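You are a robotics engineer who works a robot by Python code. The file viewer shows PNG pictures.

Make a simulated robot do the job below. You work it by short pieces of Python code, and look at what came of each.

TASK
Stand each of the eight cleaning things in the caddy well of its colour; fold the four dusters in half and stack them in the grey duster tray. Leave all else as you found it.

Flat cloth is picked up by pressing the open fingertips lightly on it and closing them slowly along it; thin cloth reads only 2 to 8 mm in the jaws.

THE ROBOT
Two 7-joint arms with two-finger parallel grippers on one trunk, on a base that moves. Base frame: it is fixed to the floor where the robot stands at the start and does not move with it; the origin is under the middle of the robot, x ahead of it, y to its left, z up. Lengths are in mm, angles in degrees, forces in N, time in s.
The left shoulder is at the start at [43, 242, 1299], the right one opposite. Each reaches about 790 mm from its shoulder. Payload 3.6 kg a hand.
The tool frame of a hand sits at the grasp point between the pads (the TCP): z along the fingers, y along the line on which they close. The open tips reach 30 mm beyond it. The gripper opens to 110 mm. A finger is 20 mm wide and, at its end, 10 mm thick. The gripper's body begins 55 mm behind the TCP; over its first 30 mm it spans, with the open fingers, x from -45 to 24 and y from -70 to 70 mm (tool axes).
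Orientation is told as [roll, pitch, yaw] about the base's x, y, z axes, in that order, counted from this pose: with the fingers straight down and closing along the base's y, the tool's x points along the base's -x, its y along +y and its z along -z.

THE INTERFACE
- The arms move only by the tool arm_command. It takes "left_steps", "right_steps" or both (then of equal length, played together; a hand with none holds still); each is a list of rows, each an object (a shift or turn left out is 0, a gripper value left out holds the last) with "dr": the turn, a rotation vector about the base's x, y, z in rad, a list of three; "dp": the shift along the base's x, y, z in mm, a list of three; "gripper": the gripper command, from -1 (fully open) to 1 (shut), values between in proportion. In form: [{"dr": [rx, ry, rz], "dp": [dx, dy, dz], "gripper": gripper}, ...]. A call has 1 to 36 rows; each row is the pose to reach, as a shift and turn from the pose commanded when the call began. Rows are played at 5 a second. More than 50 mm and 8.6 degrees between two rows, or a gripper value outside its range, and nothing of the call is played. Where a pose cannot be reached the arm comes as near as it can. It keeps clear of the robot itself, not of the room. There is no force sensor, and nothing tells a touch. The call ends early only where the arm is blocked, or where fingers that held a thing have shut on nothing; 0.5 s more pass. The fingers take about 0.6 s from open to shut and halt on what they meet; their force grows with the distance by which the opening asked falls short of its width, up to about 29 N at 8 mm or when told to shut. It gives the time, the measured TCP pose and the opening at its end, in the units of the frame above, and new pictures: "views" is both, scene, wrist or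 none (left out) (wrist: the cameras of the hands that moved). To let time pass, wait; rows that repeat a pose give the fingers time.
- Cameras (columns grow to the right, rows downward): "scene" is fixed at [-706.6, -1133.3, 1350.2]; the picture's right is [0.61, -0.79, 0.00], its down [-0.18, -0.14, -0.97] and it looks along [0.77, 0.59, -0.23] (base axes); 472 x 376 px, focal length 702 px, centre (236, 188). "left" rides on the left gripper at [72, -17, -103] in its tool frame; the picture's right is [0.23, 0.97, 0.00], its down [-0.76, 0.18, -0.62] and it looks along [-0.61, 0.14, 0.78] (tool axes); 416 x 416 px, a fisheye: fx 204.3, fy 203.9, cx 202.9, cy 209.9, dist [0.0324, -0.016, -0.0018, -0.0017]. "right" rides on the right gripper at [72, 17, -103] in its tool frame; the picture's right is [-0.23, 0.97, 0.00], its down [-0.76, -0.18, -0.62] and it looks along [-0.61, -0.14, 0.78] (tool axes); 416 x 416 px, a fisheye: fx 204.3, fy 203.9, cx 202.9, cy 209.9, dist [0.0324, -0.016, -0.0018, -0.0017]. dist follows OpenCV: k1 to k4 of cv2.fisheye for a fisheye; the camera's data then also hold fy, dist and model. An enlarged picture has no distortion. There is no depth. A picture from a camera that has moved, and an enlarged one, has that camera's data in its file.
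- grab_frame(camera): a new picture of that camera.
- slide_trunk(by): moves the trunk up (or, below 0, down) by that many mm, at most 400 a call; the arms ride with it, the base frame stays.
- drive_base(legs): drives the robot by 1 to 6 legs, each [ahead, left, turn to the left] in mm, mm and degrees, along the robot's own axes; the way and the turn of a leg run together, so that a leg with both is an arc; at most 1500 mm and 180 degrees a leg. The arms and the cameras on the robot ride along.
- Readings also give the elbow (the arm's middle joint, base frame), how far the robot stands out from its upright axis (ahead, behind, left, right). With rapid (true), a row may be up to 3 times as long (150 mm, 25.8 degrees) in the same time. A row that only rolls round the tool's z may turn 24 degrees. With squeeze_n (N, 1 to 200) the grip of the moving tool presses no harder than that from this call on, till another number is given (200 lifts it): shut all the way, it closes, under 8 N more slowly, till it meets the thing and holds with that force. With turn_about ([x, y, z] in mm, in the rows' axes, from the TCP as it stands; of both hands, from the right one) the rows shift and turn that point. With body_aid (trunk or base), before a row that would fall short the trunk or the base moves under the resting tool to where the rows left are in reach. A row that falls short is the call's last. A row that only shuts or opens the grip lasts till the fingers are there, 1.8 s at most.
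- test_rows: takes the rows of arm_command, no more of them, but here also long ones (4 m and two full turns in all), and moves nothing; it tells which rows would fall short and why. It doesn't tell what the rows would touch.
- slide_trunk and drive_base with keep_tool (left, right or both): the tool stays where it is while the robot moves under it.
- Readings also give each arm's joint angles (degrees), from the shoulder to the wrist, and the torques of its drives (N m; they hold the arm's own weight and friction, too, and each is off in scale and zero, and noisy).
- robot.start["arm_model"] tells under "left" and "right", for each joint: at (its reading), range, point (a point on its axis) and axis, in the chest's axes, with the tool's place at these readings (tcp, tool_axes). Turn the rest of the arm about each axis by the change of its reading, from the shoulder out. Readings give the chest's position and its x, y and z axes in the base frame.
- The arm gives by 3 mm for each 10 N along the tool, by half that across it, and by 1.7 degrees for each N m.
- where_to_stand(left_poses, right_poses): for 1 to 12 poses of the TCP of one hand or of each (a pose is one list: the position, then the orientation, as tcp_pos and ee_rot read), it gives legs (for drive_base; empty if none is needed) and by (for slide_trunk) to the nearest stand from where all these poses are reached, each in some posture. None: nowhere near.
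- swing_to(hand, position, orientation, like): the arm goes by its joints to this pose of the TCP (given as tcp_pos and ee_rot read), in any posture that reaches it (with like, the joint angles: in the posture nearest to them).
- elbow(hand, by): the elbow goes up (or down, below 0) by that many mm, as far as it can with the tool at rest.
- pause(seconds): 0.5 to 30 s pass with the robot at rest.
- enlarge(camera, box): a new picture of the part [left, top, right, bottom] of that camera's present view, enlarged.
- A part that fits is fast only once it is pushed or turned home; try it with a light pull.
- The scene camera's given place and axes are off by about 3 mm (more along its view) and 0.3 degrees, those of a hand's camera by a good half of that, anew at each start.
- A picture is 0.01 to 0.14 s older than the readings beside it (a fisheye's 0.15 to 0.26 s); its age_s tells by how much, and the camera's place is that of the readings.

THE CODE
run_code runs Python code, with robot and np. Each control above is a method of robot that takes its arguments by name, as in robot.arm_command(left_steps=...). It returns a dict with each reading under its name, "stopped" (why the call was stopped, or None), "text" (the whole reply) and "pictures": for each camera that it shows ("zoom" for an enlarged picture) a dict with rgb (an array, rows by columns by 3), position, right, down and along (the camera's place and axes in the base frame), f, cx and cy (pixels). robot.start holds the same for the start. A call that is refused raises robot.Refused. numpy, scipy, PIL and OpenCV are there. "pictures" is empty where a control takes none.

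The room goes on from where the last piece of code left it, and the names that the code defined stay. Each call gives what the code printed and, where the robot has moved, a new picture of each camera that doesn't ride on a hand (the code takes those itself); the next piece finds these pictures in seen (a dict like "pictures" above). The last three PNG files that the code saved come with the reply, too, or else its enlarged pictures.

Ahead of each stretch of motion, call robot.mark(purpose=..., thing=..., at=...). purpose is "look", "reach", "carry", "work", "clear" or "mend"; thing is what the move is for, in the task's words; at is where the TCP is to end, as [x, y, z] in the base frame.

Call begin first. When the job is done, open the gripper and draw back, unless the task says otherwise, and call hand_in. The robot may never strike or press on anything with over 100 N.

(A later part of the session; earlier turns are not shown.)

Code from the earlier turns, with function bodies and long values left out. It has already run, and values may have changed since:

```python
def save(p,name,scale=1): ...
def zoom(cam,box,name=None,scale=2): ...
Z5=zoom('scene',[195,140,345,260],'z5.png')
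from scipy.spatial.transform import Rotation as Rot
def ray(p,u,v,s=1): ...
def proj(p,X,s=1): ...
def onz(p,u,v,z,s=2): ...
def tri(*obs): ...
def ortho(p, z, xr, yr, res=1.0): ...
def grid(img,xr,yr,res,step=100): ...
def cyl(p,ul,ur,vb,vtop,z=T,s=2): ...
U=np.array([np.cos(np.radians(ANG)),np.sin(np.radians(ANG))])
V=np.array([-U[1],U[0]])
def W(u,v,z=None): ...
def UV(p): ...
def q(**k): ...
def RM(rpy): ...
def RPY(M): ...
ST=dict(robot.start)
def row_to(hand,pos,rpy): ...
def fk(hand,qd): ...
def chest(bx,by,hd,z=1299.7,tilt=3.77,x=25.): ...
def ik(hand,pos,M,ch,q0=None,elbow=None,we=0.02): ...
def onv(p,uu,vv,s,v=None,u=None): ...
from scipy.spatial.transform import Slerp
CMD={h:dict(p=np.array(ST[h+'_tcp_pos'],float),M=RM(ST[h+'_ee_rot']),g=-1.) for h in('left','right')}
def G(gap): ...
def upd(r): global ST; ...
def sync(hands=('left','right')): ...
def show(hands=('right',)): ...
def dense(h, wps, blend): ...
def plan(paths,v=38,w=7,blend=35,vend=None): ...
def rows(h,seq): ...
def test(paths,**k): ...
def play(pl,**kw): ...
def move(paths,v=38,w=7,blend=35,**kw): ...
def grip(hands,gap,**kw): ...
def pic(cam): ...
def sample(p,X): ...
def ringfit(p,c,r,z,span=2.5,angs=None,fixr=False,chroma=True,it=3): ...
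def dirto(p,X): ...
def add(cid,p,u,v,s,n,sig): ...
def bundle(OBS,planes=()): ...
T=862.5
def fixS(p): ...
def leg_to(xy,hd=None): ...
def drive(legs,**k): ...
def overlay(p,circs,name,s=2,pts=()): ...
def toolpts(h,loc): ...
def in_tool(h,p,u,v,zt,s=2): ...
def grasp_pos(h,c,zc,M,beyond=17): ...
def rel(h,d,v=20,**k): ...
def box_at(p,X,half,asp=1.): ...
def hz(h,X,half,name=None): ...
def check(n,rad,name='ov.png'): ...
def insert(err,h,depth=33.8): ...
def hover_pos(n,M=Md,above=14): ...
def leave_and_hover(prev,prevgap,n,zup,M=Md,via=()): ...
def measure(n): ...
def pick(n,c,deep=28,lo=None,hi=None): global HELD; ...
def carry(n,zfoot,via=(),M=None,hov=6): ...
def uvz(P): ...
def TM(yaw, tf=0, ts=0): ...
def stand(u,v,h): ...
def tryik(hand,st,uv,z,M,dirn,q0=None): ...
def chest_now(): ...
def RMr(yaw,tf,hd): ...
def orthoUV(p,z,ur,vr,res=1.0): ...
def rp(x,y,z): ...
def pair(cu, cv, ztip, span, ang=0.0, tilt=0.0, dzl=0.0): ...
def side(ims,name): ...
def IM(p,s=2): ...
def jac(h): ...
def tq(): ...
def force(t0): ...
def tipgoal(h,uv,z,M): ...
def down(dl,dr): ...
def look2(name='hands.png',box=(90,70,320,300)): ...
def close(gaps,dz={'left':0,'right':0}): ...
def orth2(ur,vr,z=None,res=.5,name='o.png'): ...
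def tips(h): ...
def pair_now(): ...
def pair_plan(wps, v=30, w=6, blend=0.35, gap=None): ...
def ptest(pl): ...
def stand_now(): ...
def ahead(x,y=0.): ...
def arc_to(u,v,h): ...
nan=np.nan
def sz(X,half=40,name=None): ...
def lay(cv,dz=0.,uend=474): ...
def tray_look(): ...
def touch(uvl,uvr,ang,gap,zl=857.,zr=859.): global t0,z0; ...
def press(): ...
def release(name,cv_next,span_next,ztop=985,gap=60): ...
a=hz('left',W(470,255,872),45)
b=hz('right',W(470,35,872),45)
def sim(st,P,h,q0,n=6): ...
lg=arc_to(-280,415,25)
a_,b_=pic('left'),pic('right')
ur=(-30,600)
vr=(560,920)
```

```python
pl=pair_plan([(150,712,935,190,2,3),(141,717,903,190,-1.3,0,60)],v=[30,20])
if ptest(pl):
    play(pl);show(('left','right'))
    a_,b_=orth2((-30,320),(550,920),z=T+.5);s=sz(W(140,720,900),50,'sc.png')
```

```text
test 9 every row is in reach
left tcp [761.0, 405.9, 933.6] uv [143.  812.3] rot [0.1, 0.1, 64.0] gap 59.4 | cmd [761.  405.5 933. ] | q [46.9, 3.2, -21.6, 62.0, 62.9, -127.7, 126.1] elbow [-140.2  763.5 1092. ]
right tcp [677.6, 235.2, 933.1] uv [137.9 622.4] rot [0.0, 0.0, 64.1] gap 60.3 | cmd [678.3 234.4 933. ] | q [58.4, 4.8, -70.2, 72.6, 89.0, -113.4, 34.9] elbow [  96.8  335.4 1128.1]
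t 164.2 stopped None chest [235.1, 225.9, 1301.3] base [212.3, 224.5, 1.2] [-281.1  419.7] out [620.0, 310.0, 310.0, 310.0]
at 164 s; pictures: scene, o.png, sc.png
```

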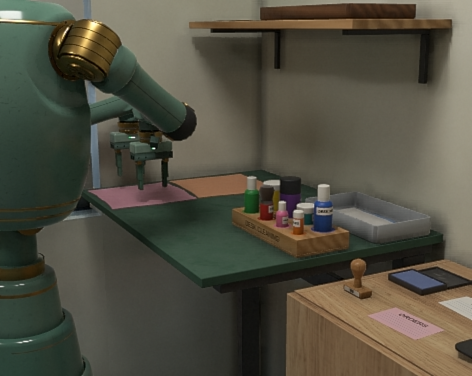

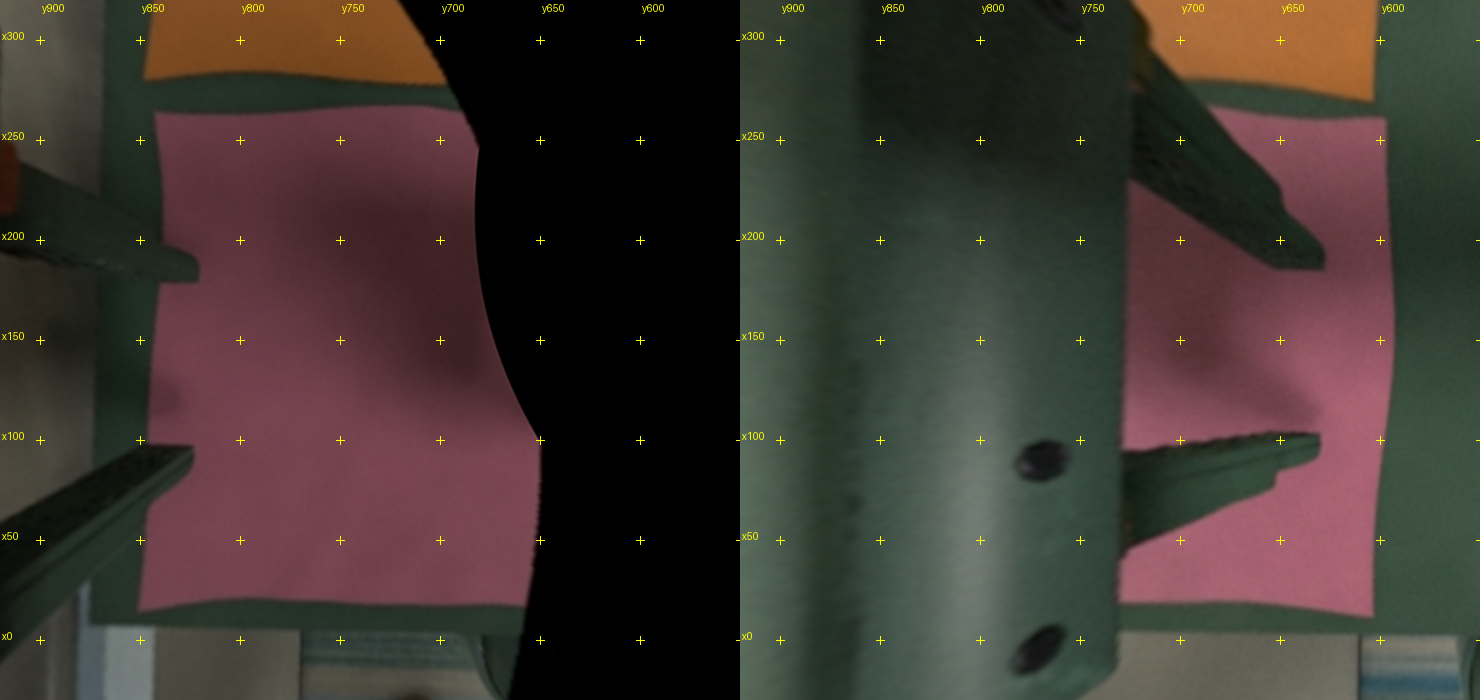

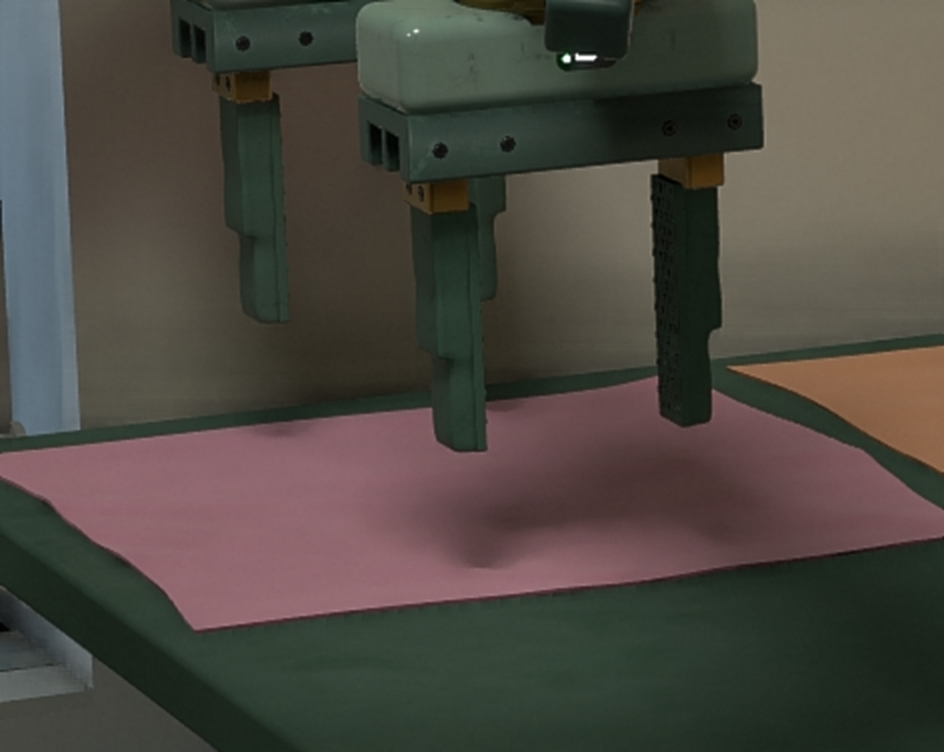

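```python
d=touch((141.7,813),(137.5,622),-1.3,60,zl=856.8,zr=858.9)
if all(2.0<v<5.5 for v in d.values()):
    robot.mark(purpose='work',thing='pinch the pink duster on its middle line',at=CMD['right']['p'].tolist())
    close([56,51,46,41,36,31,26,21,16,12,0,0]);show(('left','right'));press()
a_,b_=orth2((-30,320),(550,920),z=T+.5)
a=hz('left',W(141,810,875),65);b=hz('right',W(137,620,875),65);side([IM(a),IM(b)],'hands.png')
```

```text
left tcp [758.9, 406.1, 890.0] uv [141.  811.7] rot [0.0, 0.0, 64.0] gap 59.4 | cmd [759.4 406.2 886.8] | q [46.3, 3.7, -24.8, 54.9, 57.2, -114.8, 118.7] elbow [-143.4  763.4 1088.9]
right tcp [676.3, 236.6, 892.1] uv [136.1 623.2] rot [0.2, -0.1, 64.2] gap 60.1 | cmd [676.7 236.6 888.9] | q [55.3, 2.8, -71.0, 66.2, 82.5, -105.9, 28.2] elbow [  81.8  340.6 1114.2]
t 165.7 stopped None chest [233.5, 225.4, 1301.6] base [212.3, 224.5, 1.2] [-281.1  419.7] out [610.0, 310.0, 320.0, 300.0]
give {'left': np.float64(2.6), 'right': np.float64(3.1)} force {'left': array([-3.6,  0.8,  9.8]), 'right': array([ 0.9, -1.1,  7.6])}
left tcp [759.1, 405.7, 890.0] uv [141.4 811.4] rot [-0.4, 0.1, 64.0] gap 3.8 | cmd [759.4 406.2 886.8] | q [46.0, 3.7, -24.7, 55.4, 57.2, -114.7, 118.7] elbow [-144.8  763.6 1088.1]
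right tcp [675.3, 238.0, 892.2] uv [134.6 624. ] rot [0.2, -0.1, 64.3] gap 4.0 | cmd [676.7 236.6 888.9] | q [55.2, 2.7, -71.0, 66.3, 82.5, -106.1, 28.4] elbow [  81.7  341.5 1113.1]
t 175.1 stopped None chest [233.6, 225.5, 1301.4] base [212.3, 224.5, 1.2] [-281.1  419.7] out [610.0, 310.0, 320.0, 300.0]
give {'left': np.float64(2.6), 'right': np.float64(3.2)} force {'left': array([-1. , -0.6,  7.5]), 'right': array([-1.4,  0.2,  8.5])}
at 175 s; pictures: scene, o.png, hands.png
```

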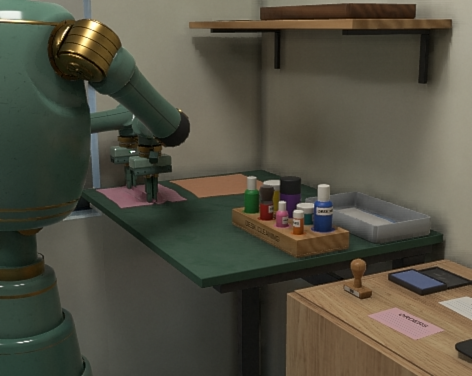

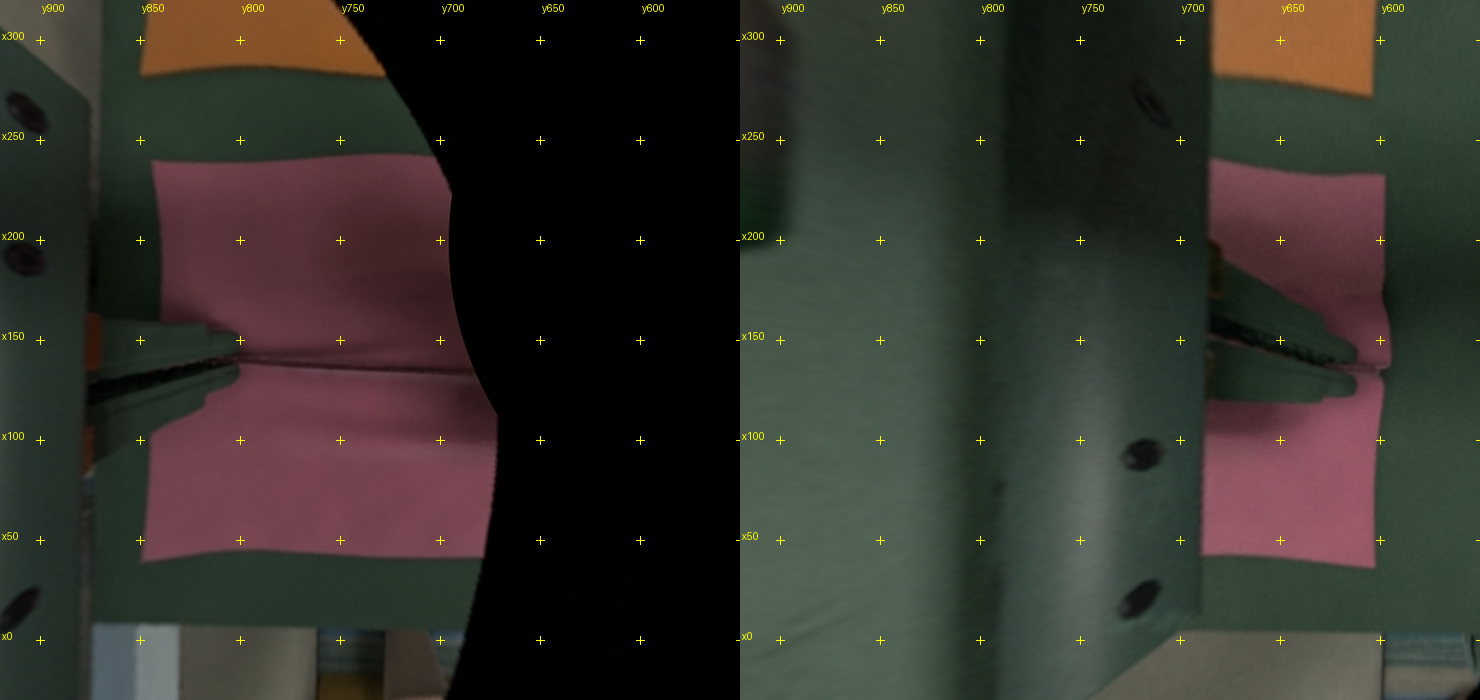

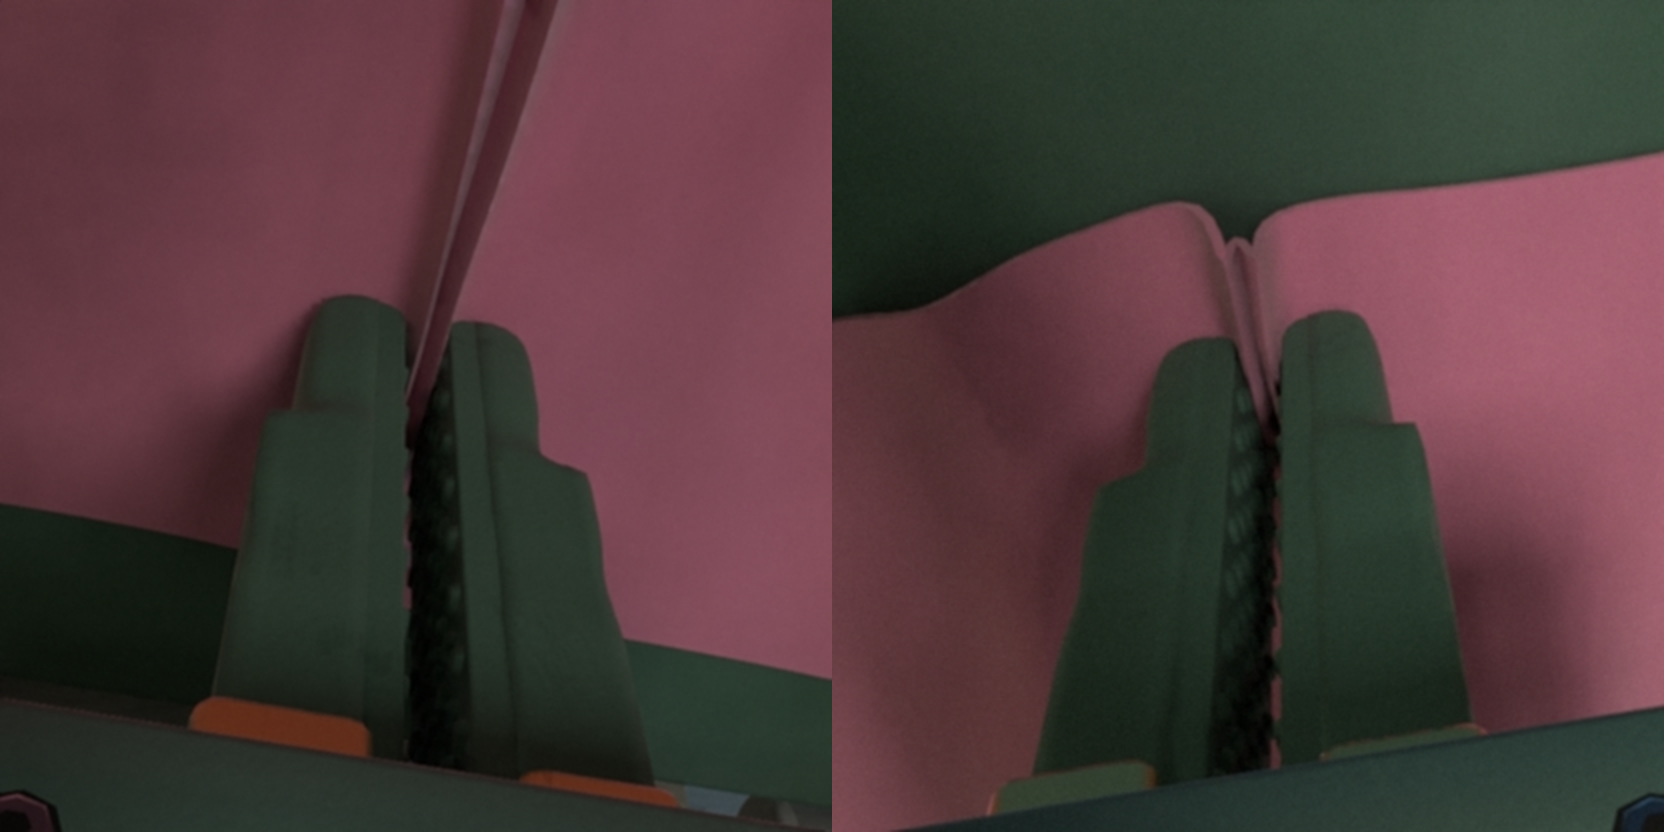

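```python
s0=pair_now();print(s0)
cu,cv,h_=ahead(680,-5)
pl=pair_plan([(s0[0]+3,s0[1]-5,975,nan,nan,10),(cu,cv,1030,nan,h_,42)],v=[24,32])
if ptest(pl):
    robot.mark(purpose='work',thing='fold the pink duster in half by lifting its middle line',at=pl['right'][-1][0].tolist())
    play(pl);show(('left','right'))
    s=sz(W(cu,cv,990),60,'sc.png');a_,b_=pic('left'),pic('right');side([IM(a_),IM(b_)],'hands.png')
```

```text
[139.  717.6 857.8 188.7  -1.5   0. ]
test 13 every row is in reach
left tcp [869.5, 327.6, 1052.8] uv [274.2 786.1] rot [-42.0, 0.2, 90.6] gap 2.7 | cmd [ 870.2  327.7 1052.3] | q [51.2, -0.9, -29.9, 70.7, 29.1, -90.1, 145.6] elbow [-118.  746. 1108.]
right tcp [874.0, 139.0, 1053.1] uv [356.5 616.3] rot [-41.9, 0.1, 91.3] gap 2.9 | cmd [ 874.2  139.  1052.3] | q [70.9, 16.8, -71.6, 71.6, 54.5, -79.9, -11.0] elbow [ 147.   287.9 1190.1]
t 178.2 stopped None chest [235.2, 225.6, 1301.5] base [212.3, 224.5, 1.2] [-281.1  419.7] out [690.0, 310.0, 300.0, 380.0]
at 179 s; pictures: scene, sc.png, hands.png
```

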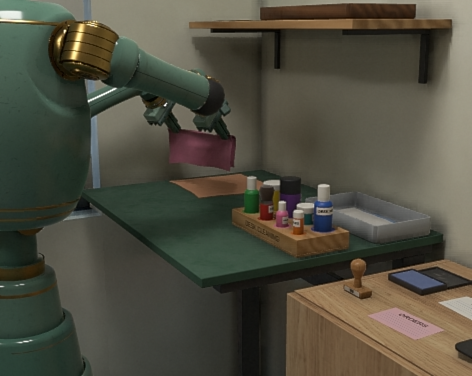

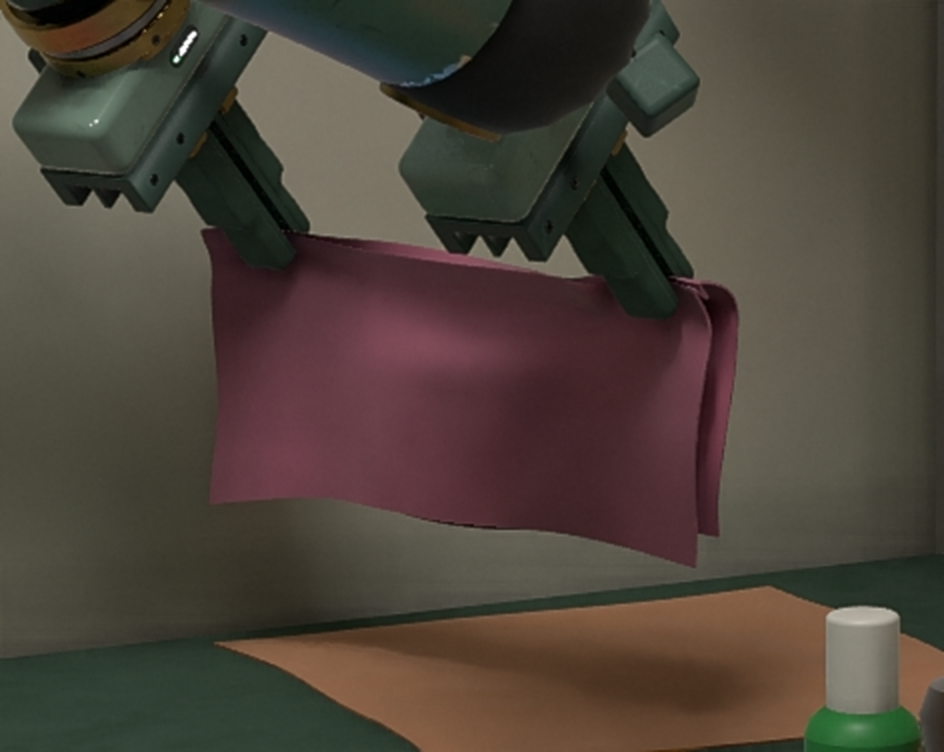

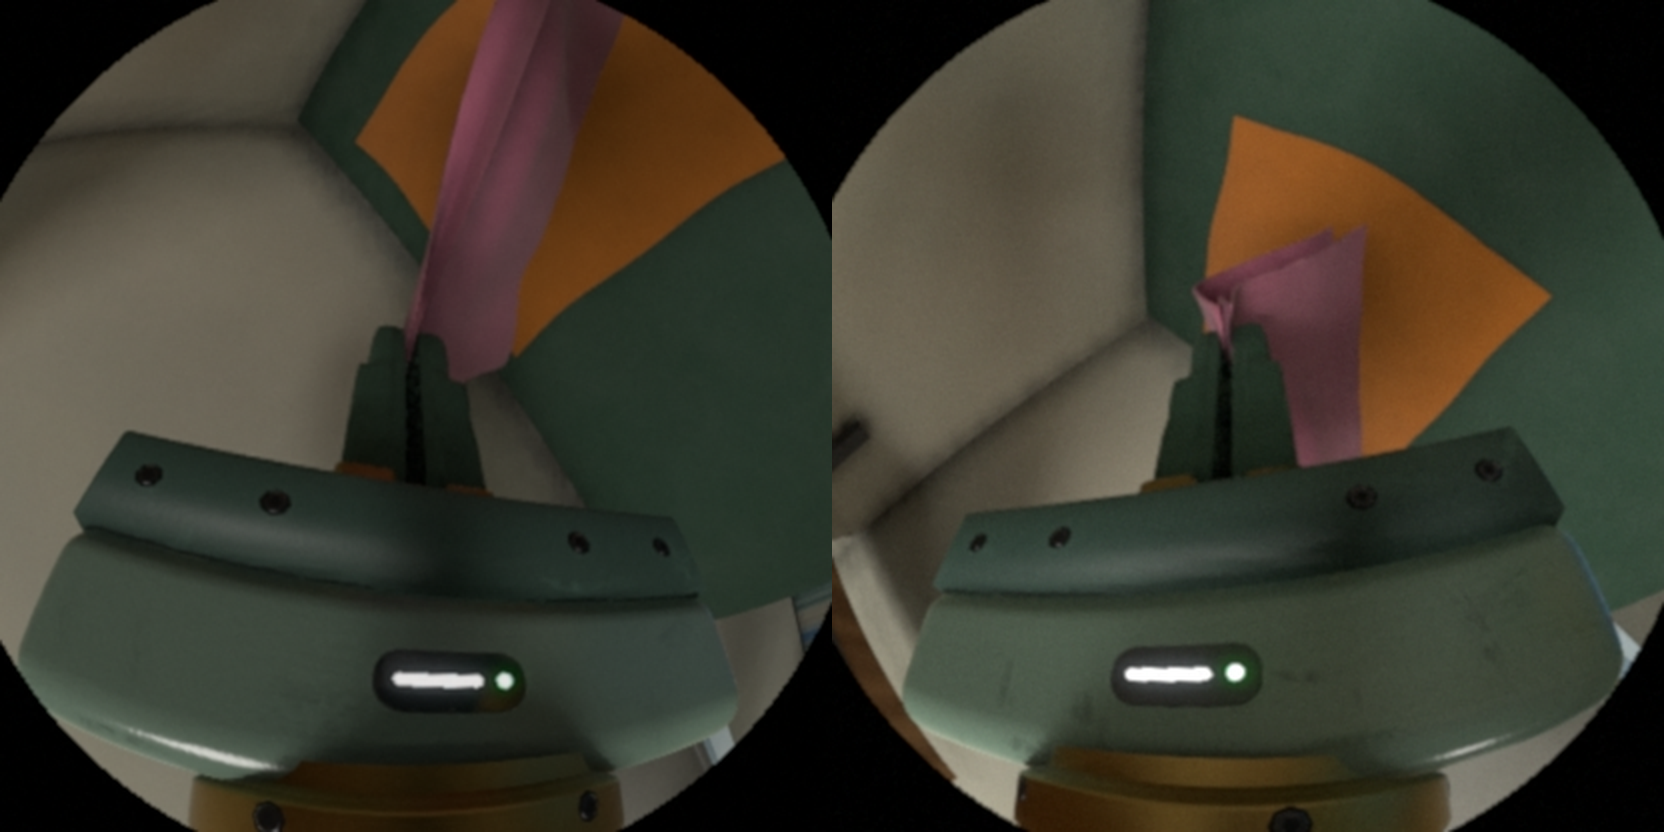

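```python
def az(p,u,v,s=2):
    o,d=ray(p,u,v,s);h=np.array([d[:2]@U,d[:2]@V]);return UV(o),h/np.linalg.norm(h)
Ls=[az(a_,200,127),az(a_,100,134),az(b_,1000-832,424),az(b_,900-832,502),az(fixS(Z5),420,100)]
A=sum(np.eye(2)-np.outer(d,d) for o,d in Ls);bb=sum((np.eye(2)-np.outer(d,d))@o for o,d in Ls);Xc=np.linalg.solve(A,bb);print('corner',Xc,[round(float(np.linalg.norm((np.eye(2)-np.outer(d,d))@(Xc-o))),1) for o,d in Ls])
t_=pair_now()
for nm,ob in(('near right',((b_,1366-832,226,2),(s,696,568,2))),('near left',((a_,506,366,2),(s,211,503,2)))):
    X,res=tri(*ob);d=uvz(X)-t_[:3];a=np.radians(t_[4]);print(nm,[round(d[0]*np.cos(a)+d[1]*np.sin(a),1),round(-d[0]*np.sin(a)+d[1]*np.cos(a),1),round(d[2],1)],res)
lg=arc_to(-120,155,0);print(lg)
robot.mark(purpose='carry',thing='pink duster to the grey tray',at=pair(560,150,1030,189,0,42)['right'][0].tolist())
drive([lg]);print(stand_now(),pair_now())
s=sz(W(550,130,960),70,'sc.png');a_,b_=pic('left'),pic('right');side([IM(a_),IM(b_)],'hands.png')
side([grid(orthoUV(p,905,(400,660),(-30,340),.5),(400,660),(-30,340),.5,50) for p in(a_,b_)],'o.png')
```

```text
corner [643.6 889. ] [0.9, 0.0, 2.6, 0.0, 1.8]
near right [np.float64(-7.1), np.float64(-114.2), np.float64(-100.8)] [1.1 1.1]
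near left [np.float64(-3.0), np.float64(131.2), np.float64(-104.1)] [2.7 2.7]
[98.9853322156651, -296.4052320988797, -25.7]
[-118.3  152.7    0.8] [ 561.5  155.  1030.3  187.4    0.7   41.9]
at 182 s; pictures: scene, sc.png, hands.png, o.png
```

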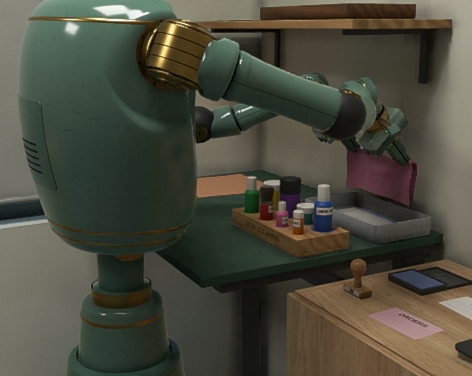

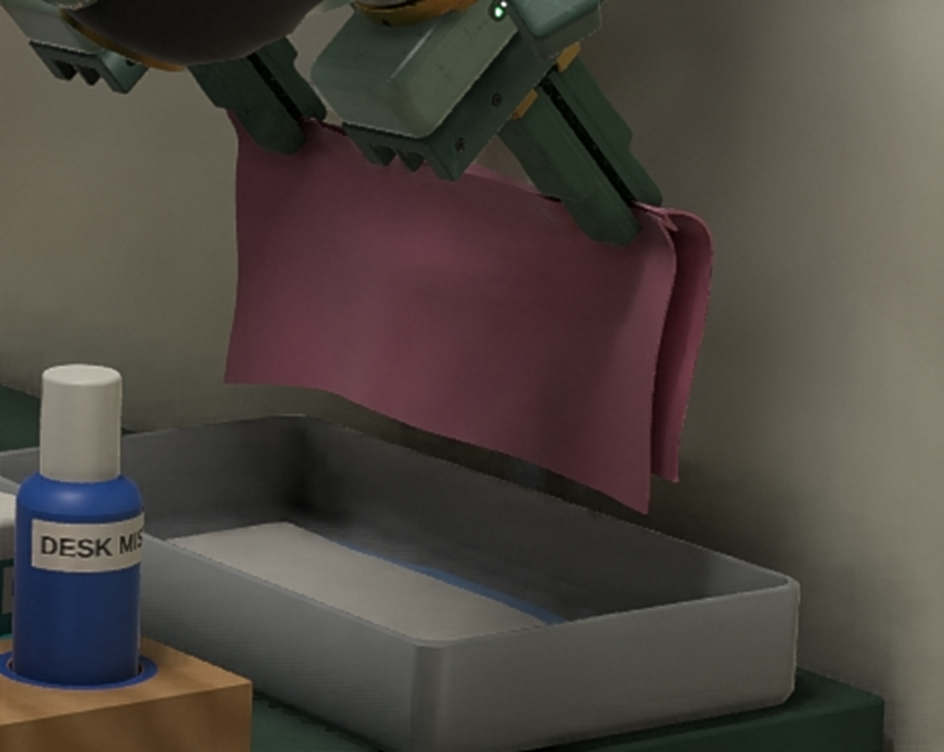

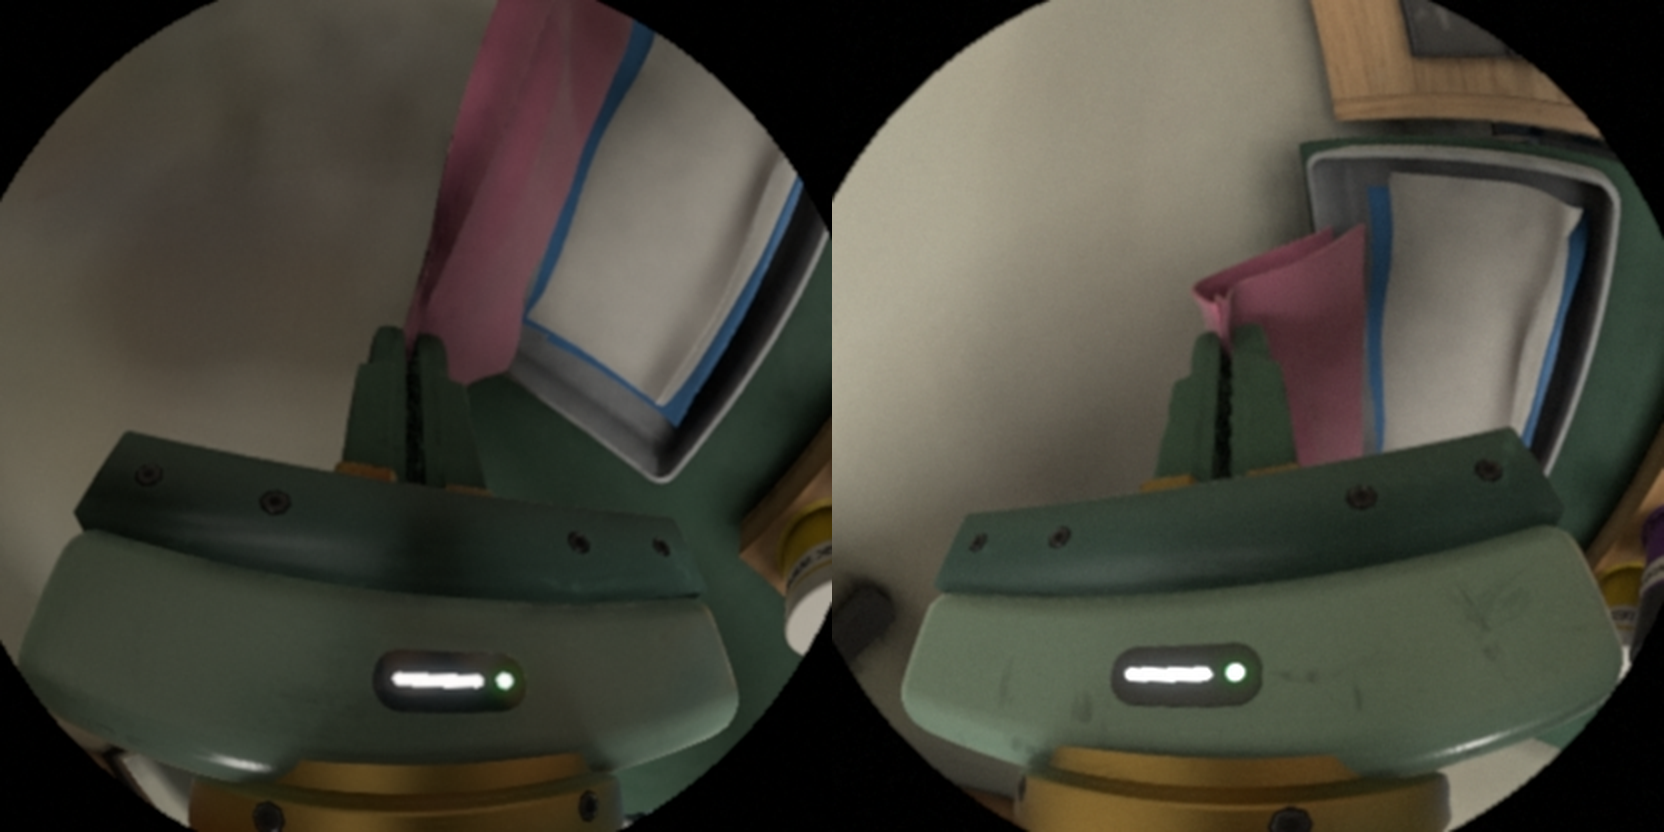

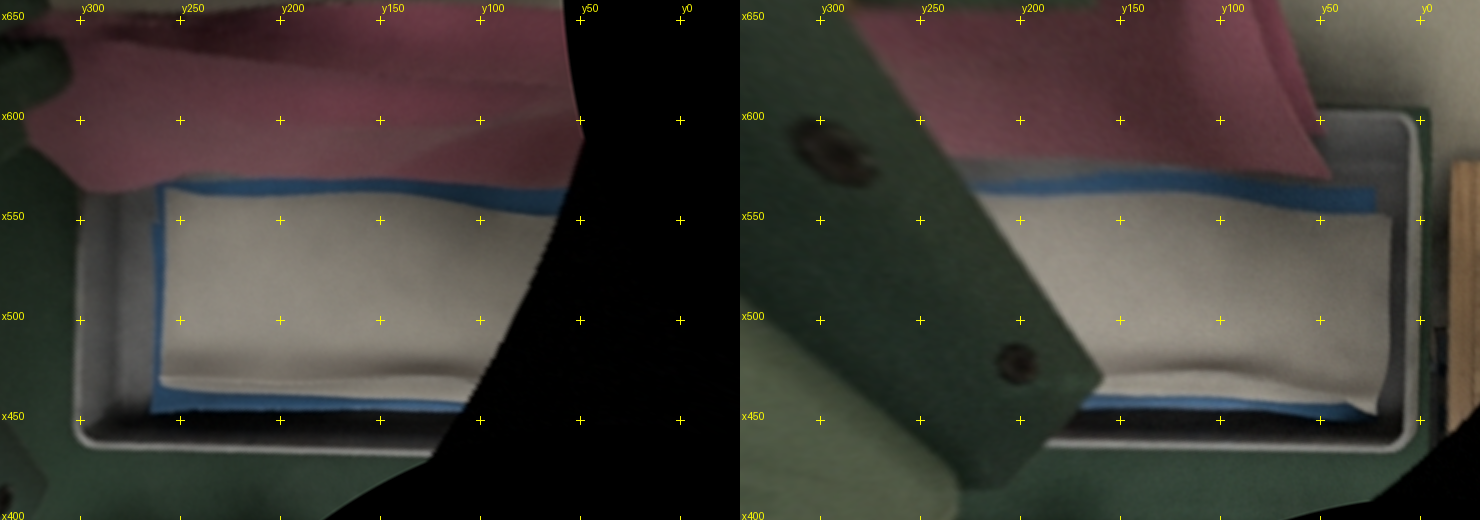

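```python
def laypath(cv,uend,zend):
    return [(620,cv,1022,nan,0,50),(621,cv,978,nan,0,53),(600,cv,975,nan,0,49),(568,cv,964,nan,0,43),(543,cv,937,nan,0,37),(530,cv,zend+6,nan,0,32),(uend+15,cv,zend-2,nan,0,24),(uend,cv,zend,nan,0,20)]
pl=pair_plan(laypath(143,483,895),v=[25,18,16,16,16,16,14,10])
if ptest(pl):
    robot.mark(purpose='carry',thing='lay the folded pink duster on the stack in the grey tray',at=pl['right'][-1][0].tolist())
    play(pl);show(('left','right'));tray_look()
```

```text
test 17 every row is in reach
left tcp [821.6, -255.6, 923.2] uv [472.5 235.5] rot [-20.0, 0.1, 65.7] gap 2.7 | cmd [ 822.3 -254.6  923.2] | q [44.9, -4.7, -28.2, 60.3, 35.9, -97.3, 146.2] elbow [ 144.9  357.3 1084.1]
right tcp [744.6, -425.8, 922.9] uv [473.   48.7] rot [-20.2, -0.2, 65.5] gap 2.9 | cmd [ 744.6 -425.2  923.2] | q [61.9, 15.6, -72.3, 65.1, 67.8, -83.7, -15.4] elbow [ 194.3 -143.5 1146. ]
t 186.5 stopped None chest [269.8, -96.7, 1301.5] base [249.8, -85.7, -23.7] [-118.3  153. ] out [630.0, 300.0, 300.0, 380.0]
at 187 s; pictures: scene, sc.png, hands.png, o.png
```

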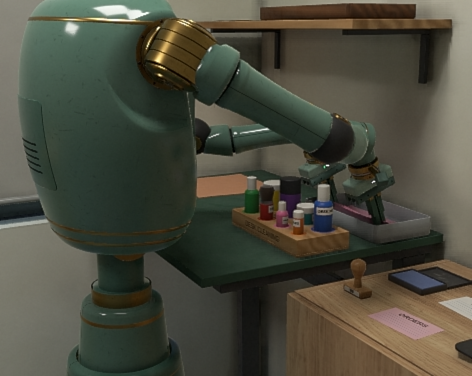

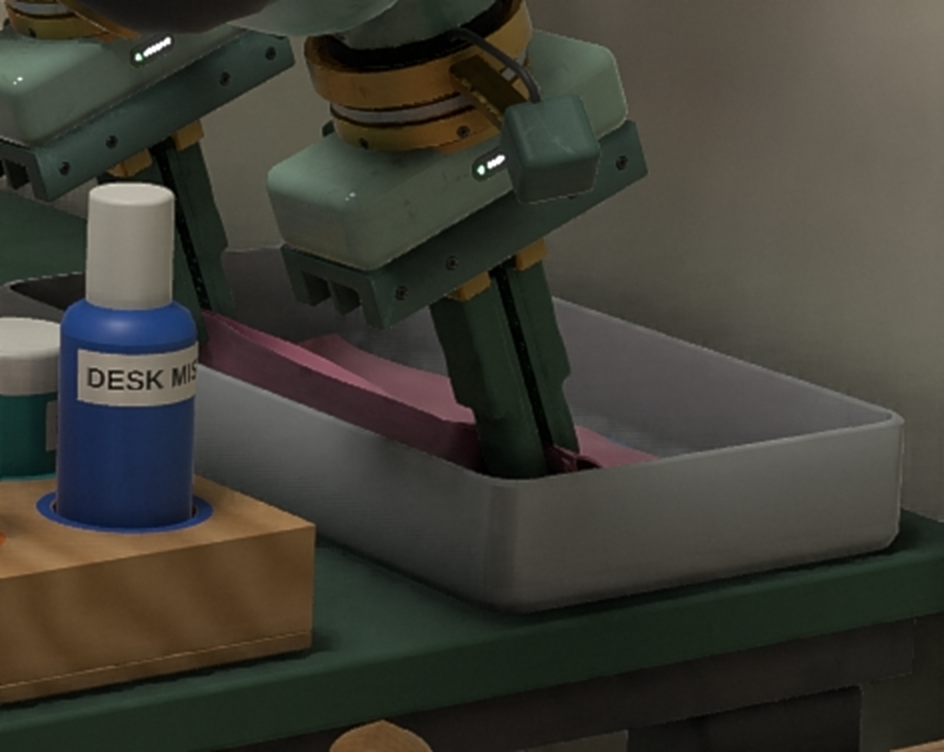

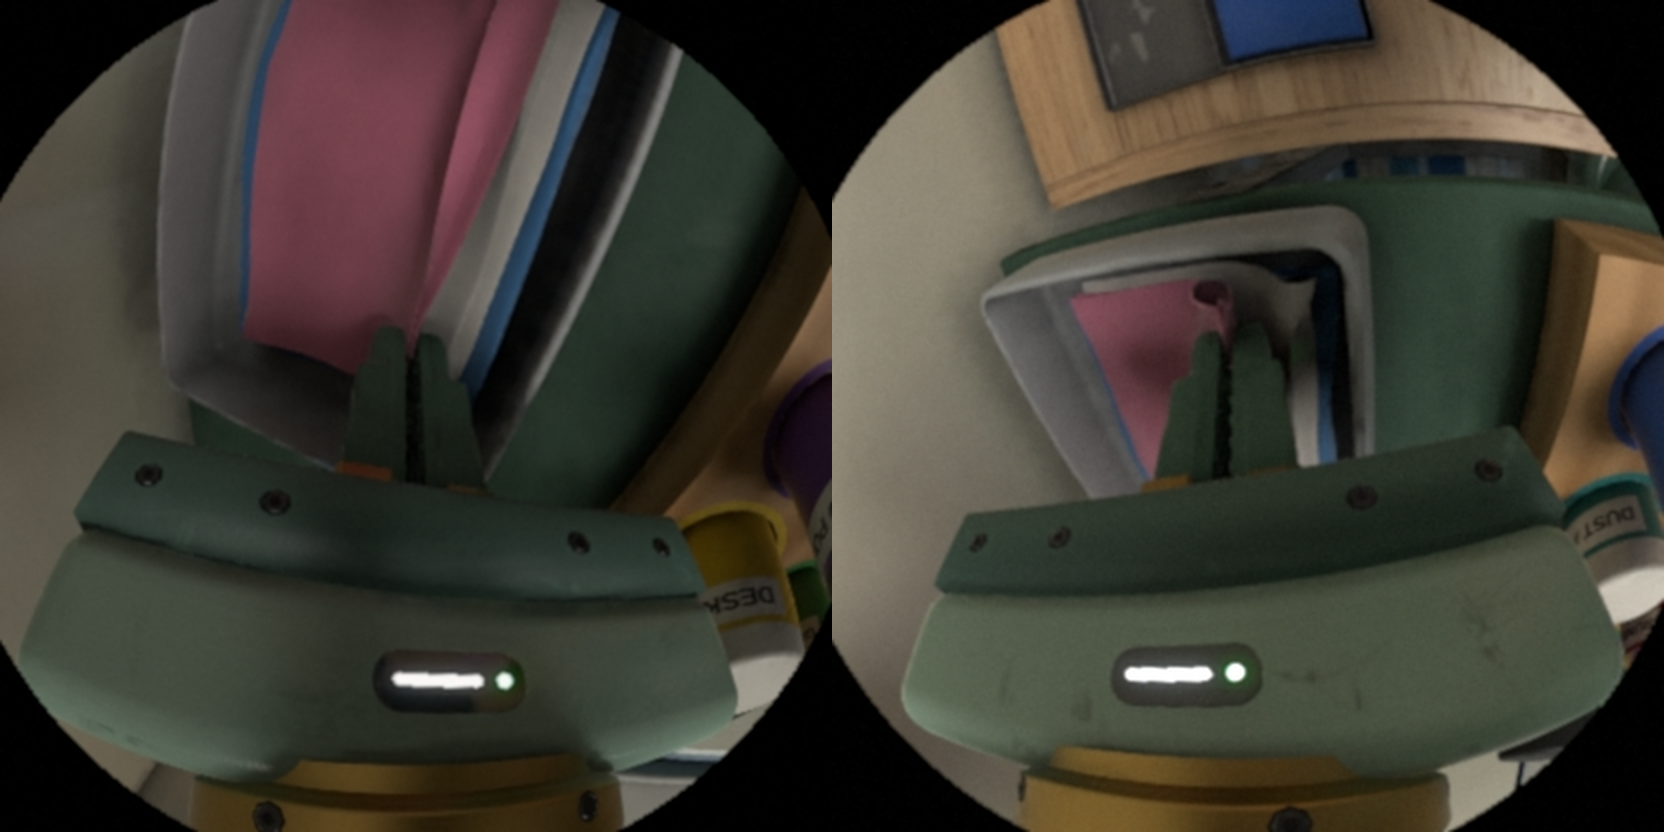

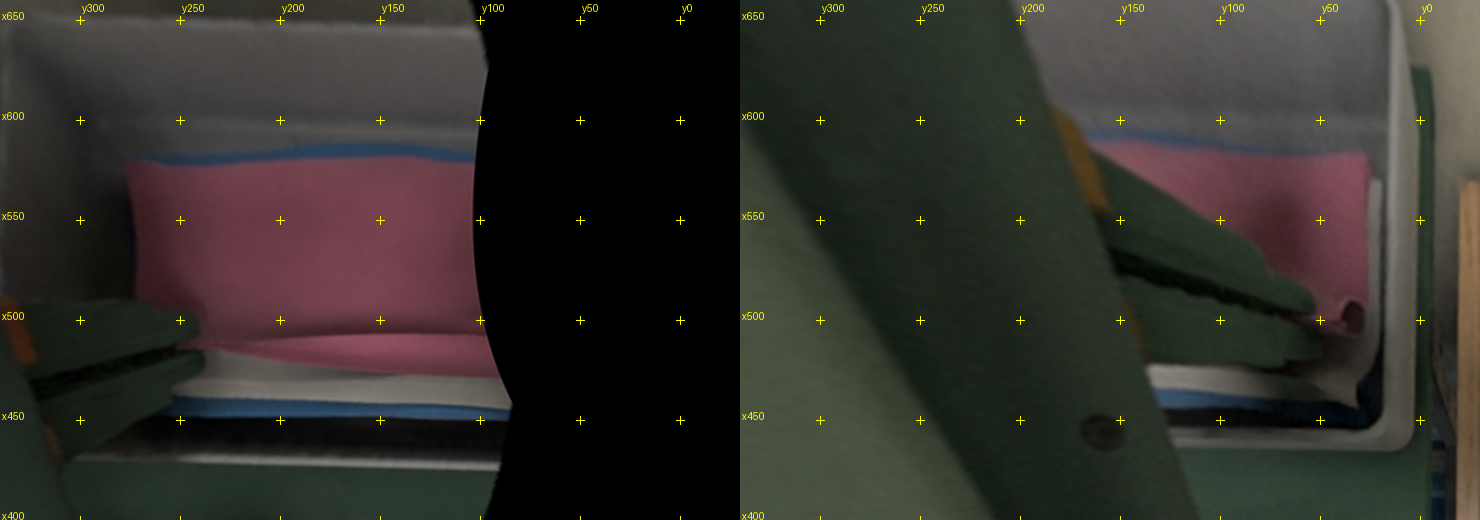

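```python
a=hz('left',W(565,255,873),45);b=hz('right',W(560,45,873),50);side([IM(a),IM(b)],'hands.png')
s=sz(W(560,250,880),22,'sc.png')
```

```text
at 187 s; pictures: hands.png, sc.png
```

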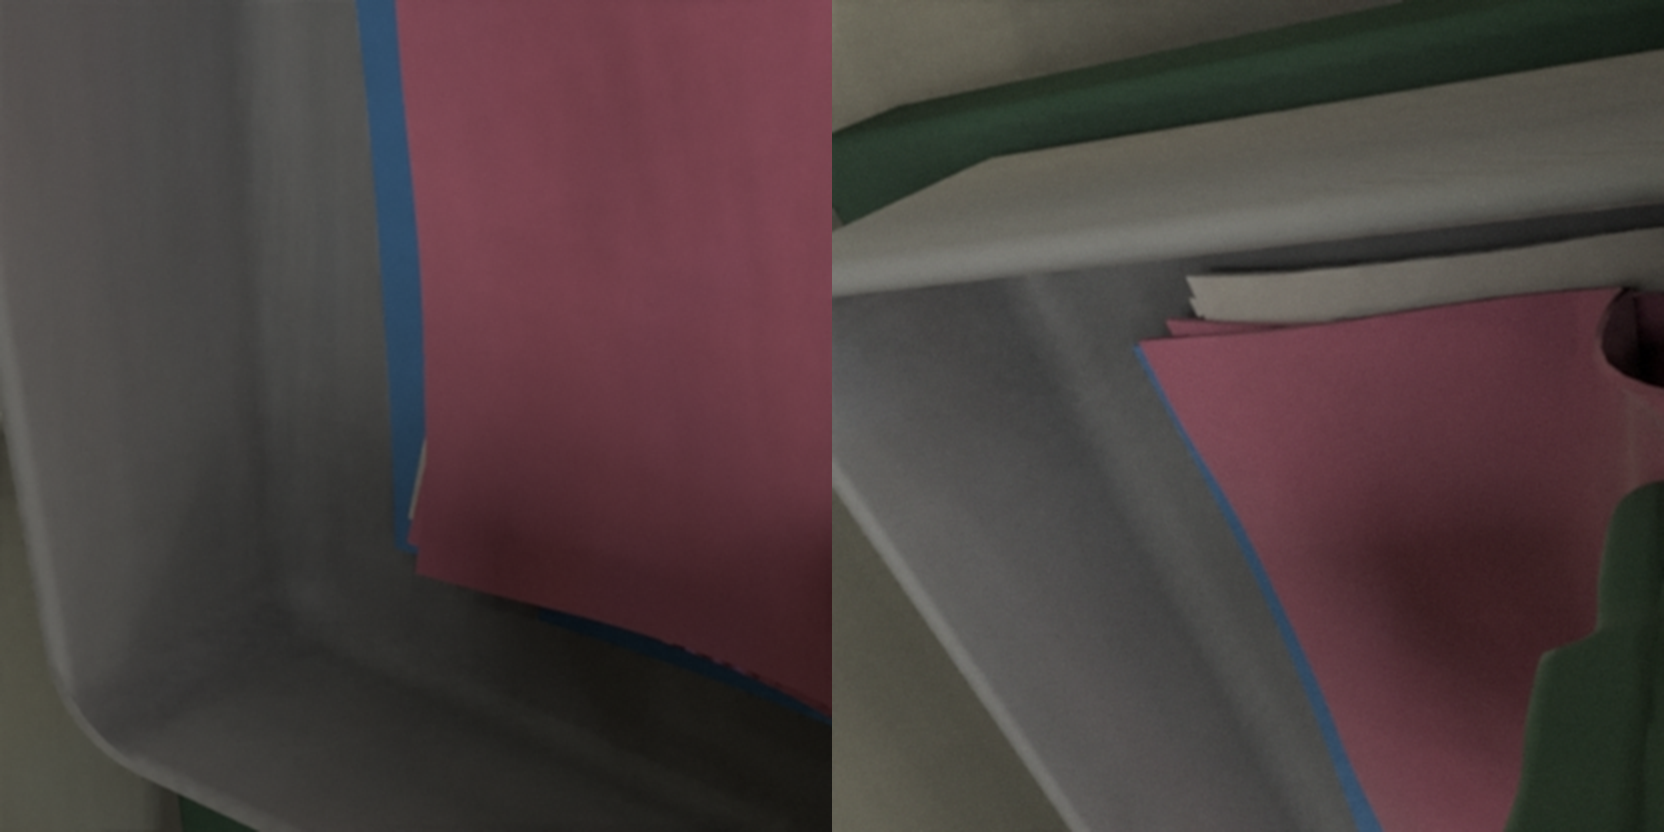

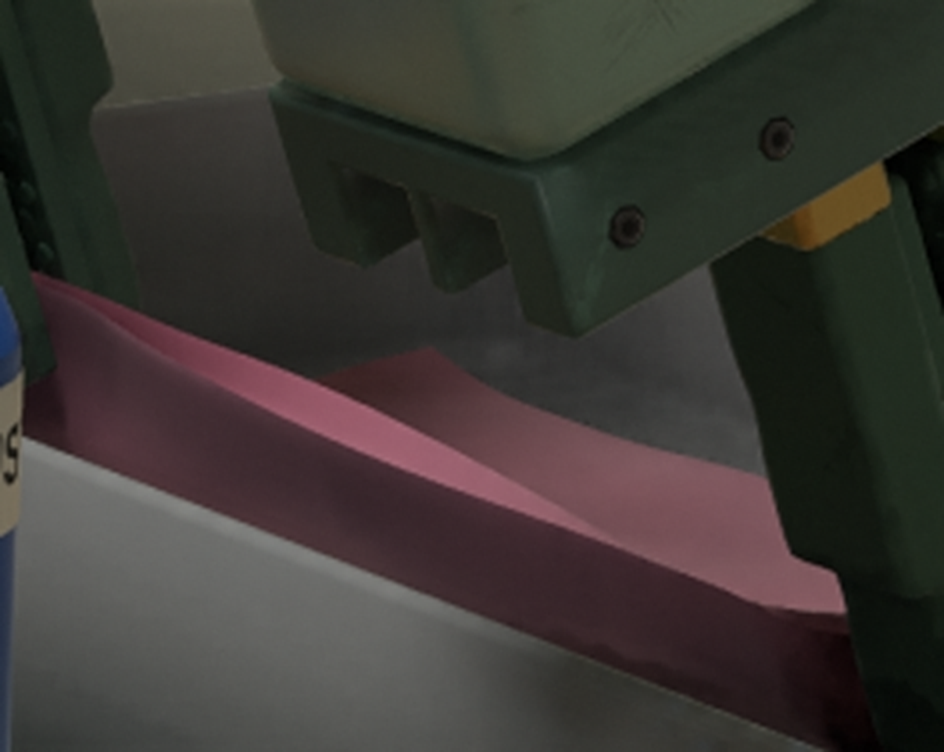

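```python
release('pink duster',185,188,ztop=975);tray_look()
for st in((-112,500,15),(-112,510,14),(-108,495,16)):
    for h in('left','right'):
        qq,err,pts=sim(st,pair(406,716,860,188,-2.5),h,ST[h+'_joint angles']);print(st,h,qq.round(),round(err,1),'sh',uvz(pts[1]).round(),'elbow',uvz(pts[3]).round(),'d',np.linalg.norm(pts[1]-pts[5]).round())
```

```text
left tcp [835.3, -214.6, 1003.6] uv [467.9 278.5] rot [-20.0, 0.0, 65.5] gap 59.8 | cmd [ 835.3 -214.1 1003.2] | q [44.6, -3.1, -19.1, 76.1, 44.7, -119.3, 149.3] elbow [ 145.8  369.7 1084. ]
right tcp [757.1, -386.0, 1003.3] uv [467.8  90.1] rot [-20.1, 0.0, 65.6] gap 59.8 | cmd [ 757.4 -385.2 1003.2] | q [68.3, 12.8, -70.4, 71.4, 76.1, -98.6, -5.2] elbow [ 212.4 -128.6 1175.8]
t 189.2 stopped None chest [269.8, -96.9, 1301.8] base [249.8, -85.7, -23.7] [-118.3  153. ] out [640.0, 300.0, 300.0, 360.0]
(-112, 500, 15) left [  55.   -1.  -22.   37.   50. -104.  119.] 0.0 sh [-132.  745. 1299.] elbow [ 125.  797. 1126.] d 588.0
(-112, 500, 15) right [ 62.  -3. -70.  45.  83. -97.   2.] 0.0 sh [  -7.  278. 1299.] elbow [ 241.  390. 1143.] d 577.0
(-112, 510, 14) left [  53.   -1.  -22.   41.   50. -107.  122.] 0.0 sh [-127.  755. 1299.] elbow [ 123.  804. 1117.] d 583.0
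(-112, 510, 14) right [ 61.  -2. -71.  46.  83. -98.   2.] 0.0 sh [ -10.  286. 1299.] elbow [ 240.  390. 1141.] d 575.0
(-108, 495, 16) left [  56.   -1.  -23.   36.   50. -104.  119.] 0.0 sh [-132.  740. 1299.] elbow [ 125.  793. 1128.] d 589.0
(-108, 495, 16) right [ 61.  -2. -71.  47.  83. -98.   4.] 0.0 sh [   1.  275. 1299.] elbow [ 249.  384. 1140.] d 573.0
at 189 s; pictures: scene, sc.png, hands.png, o.png
```

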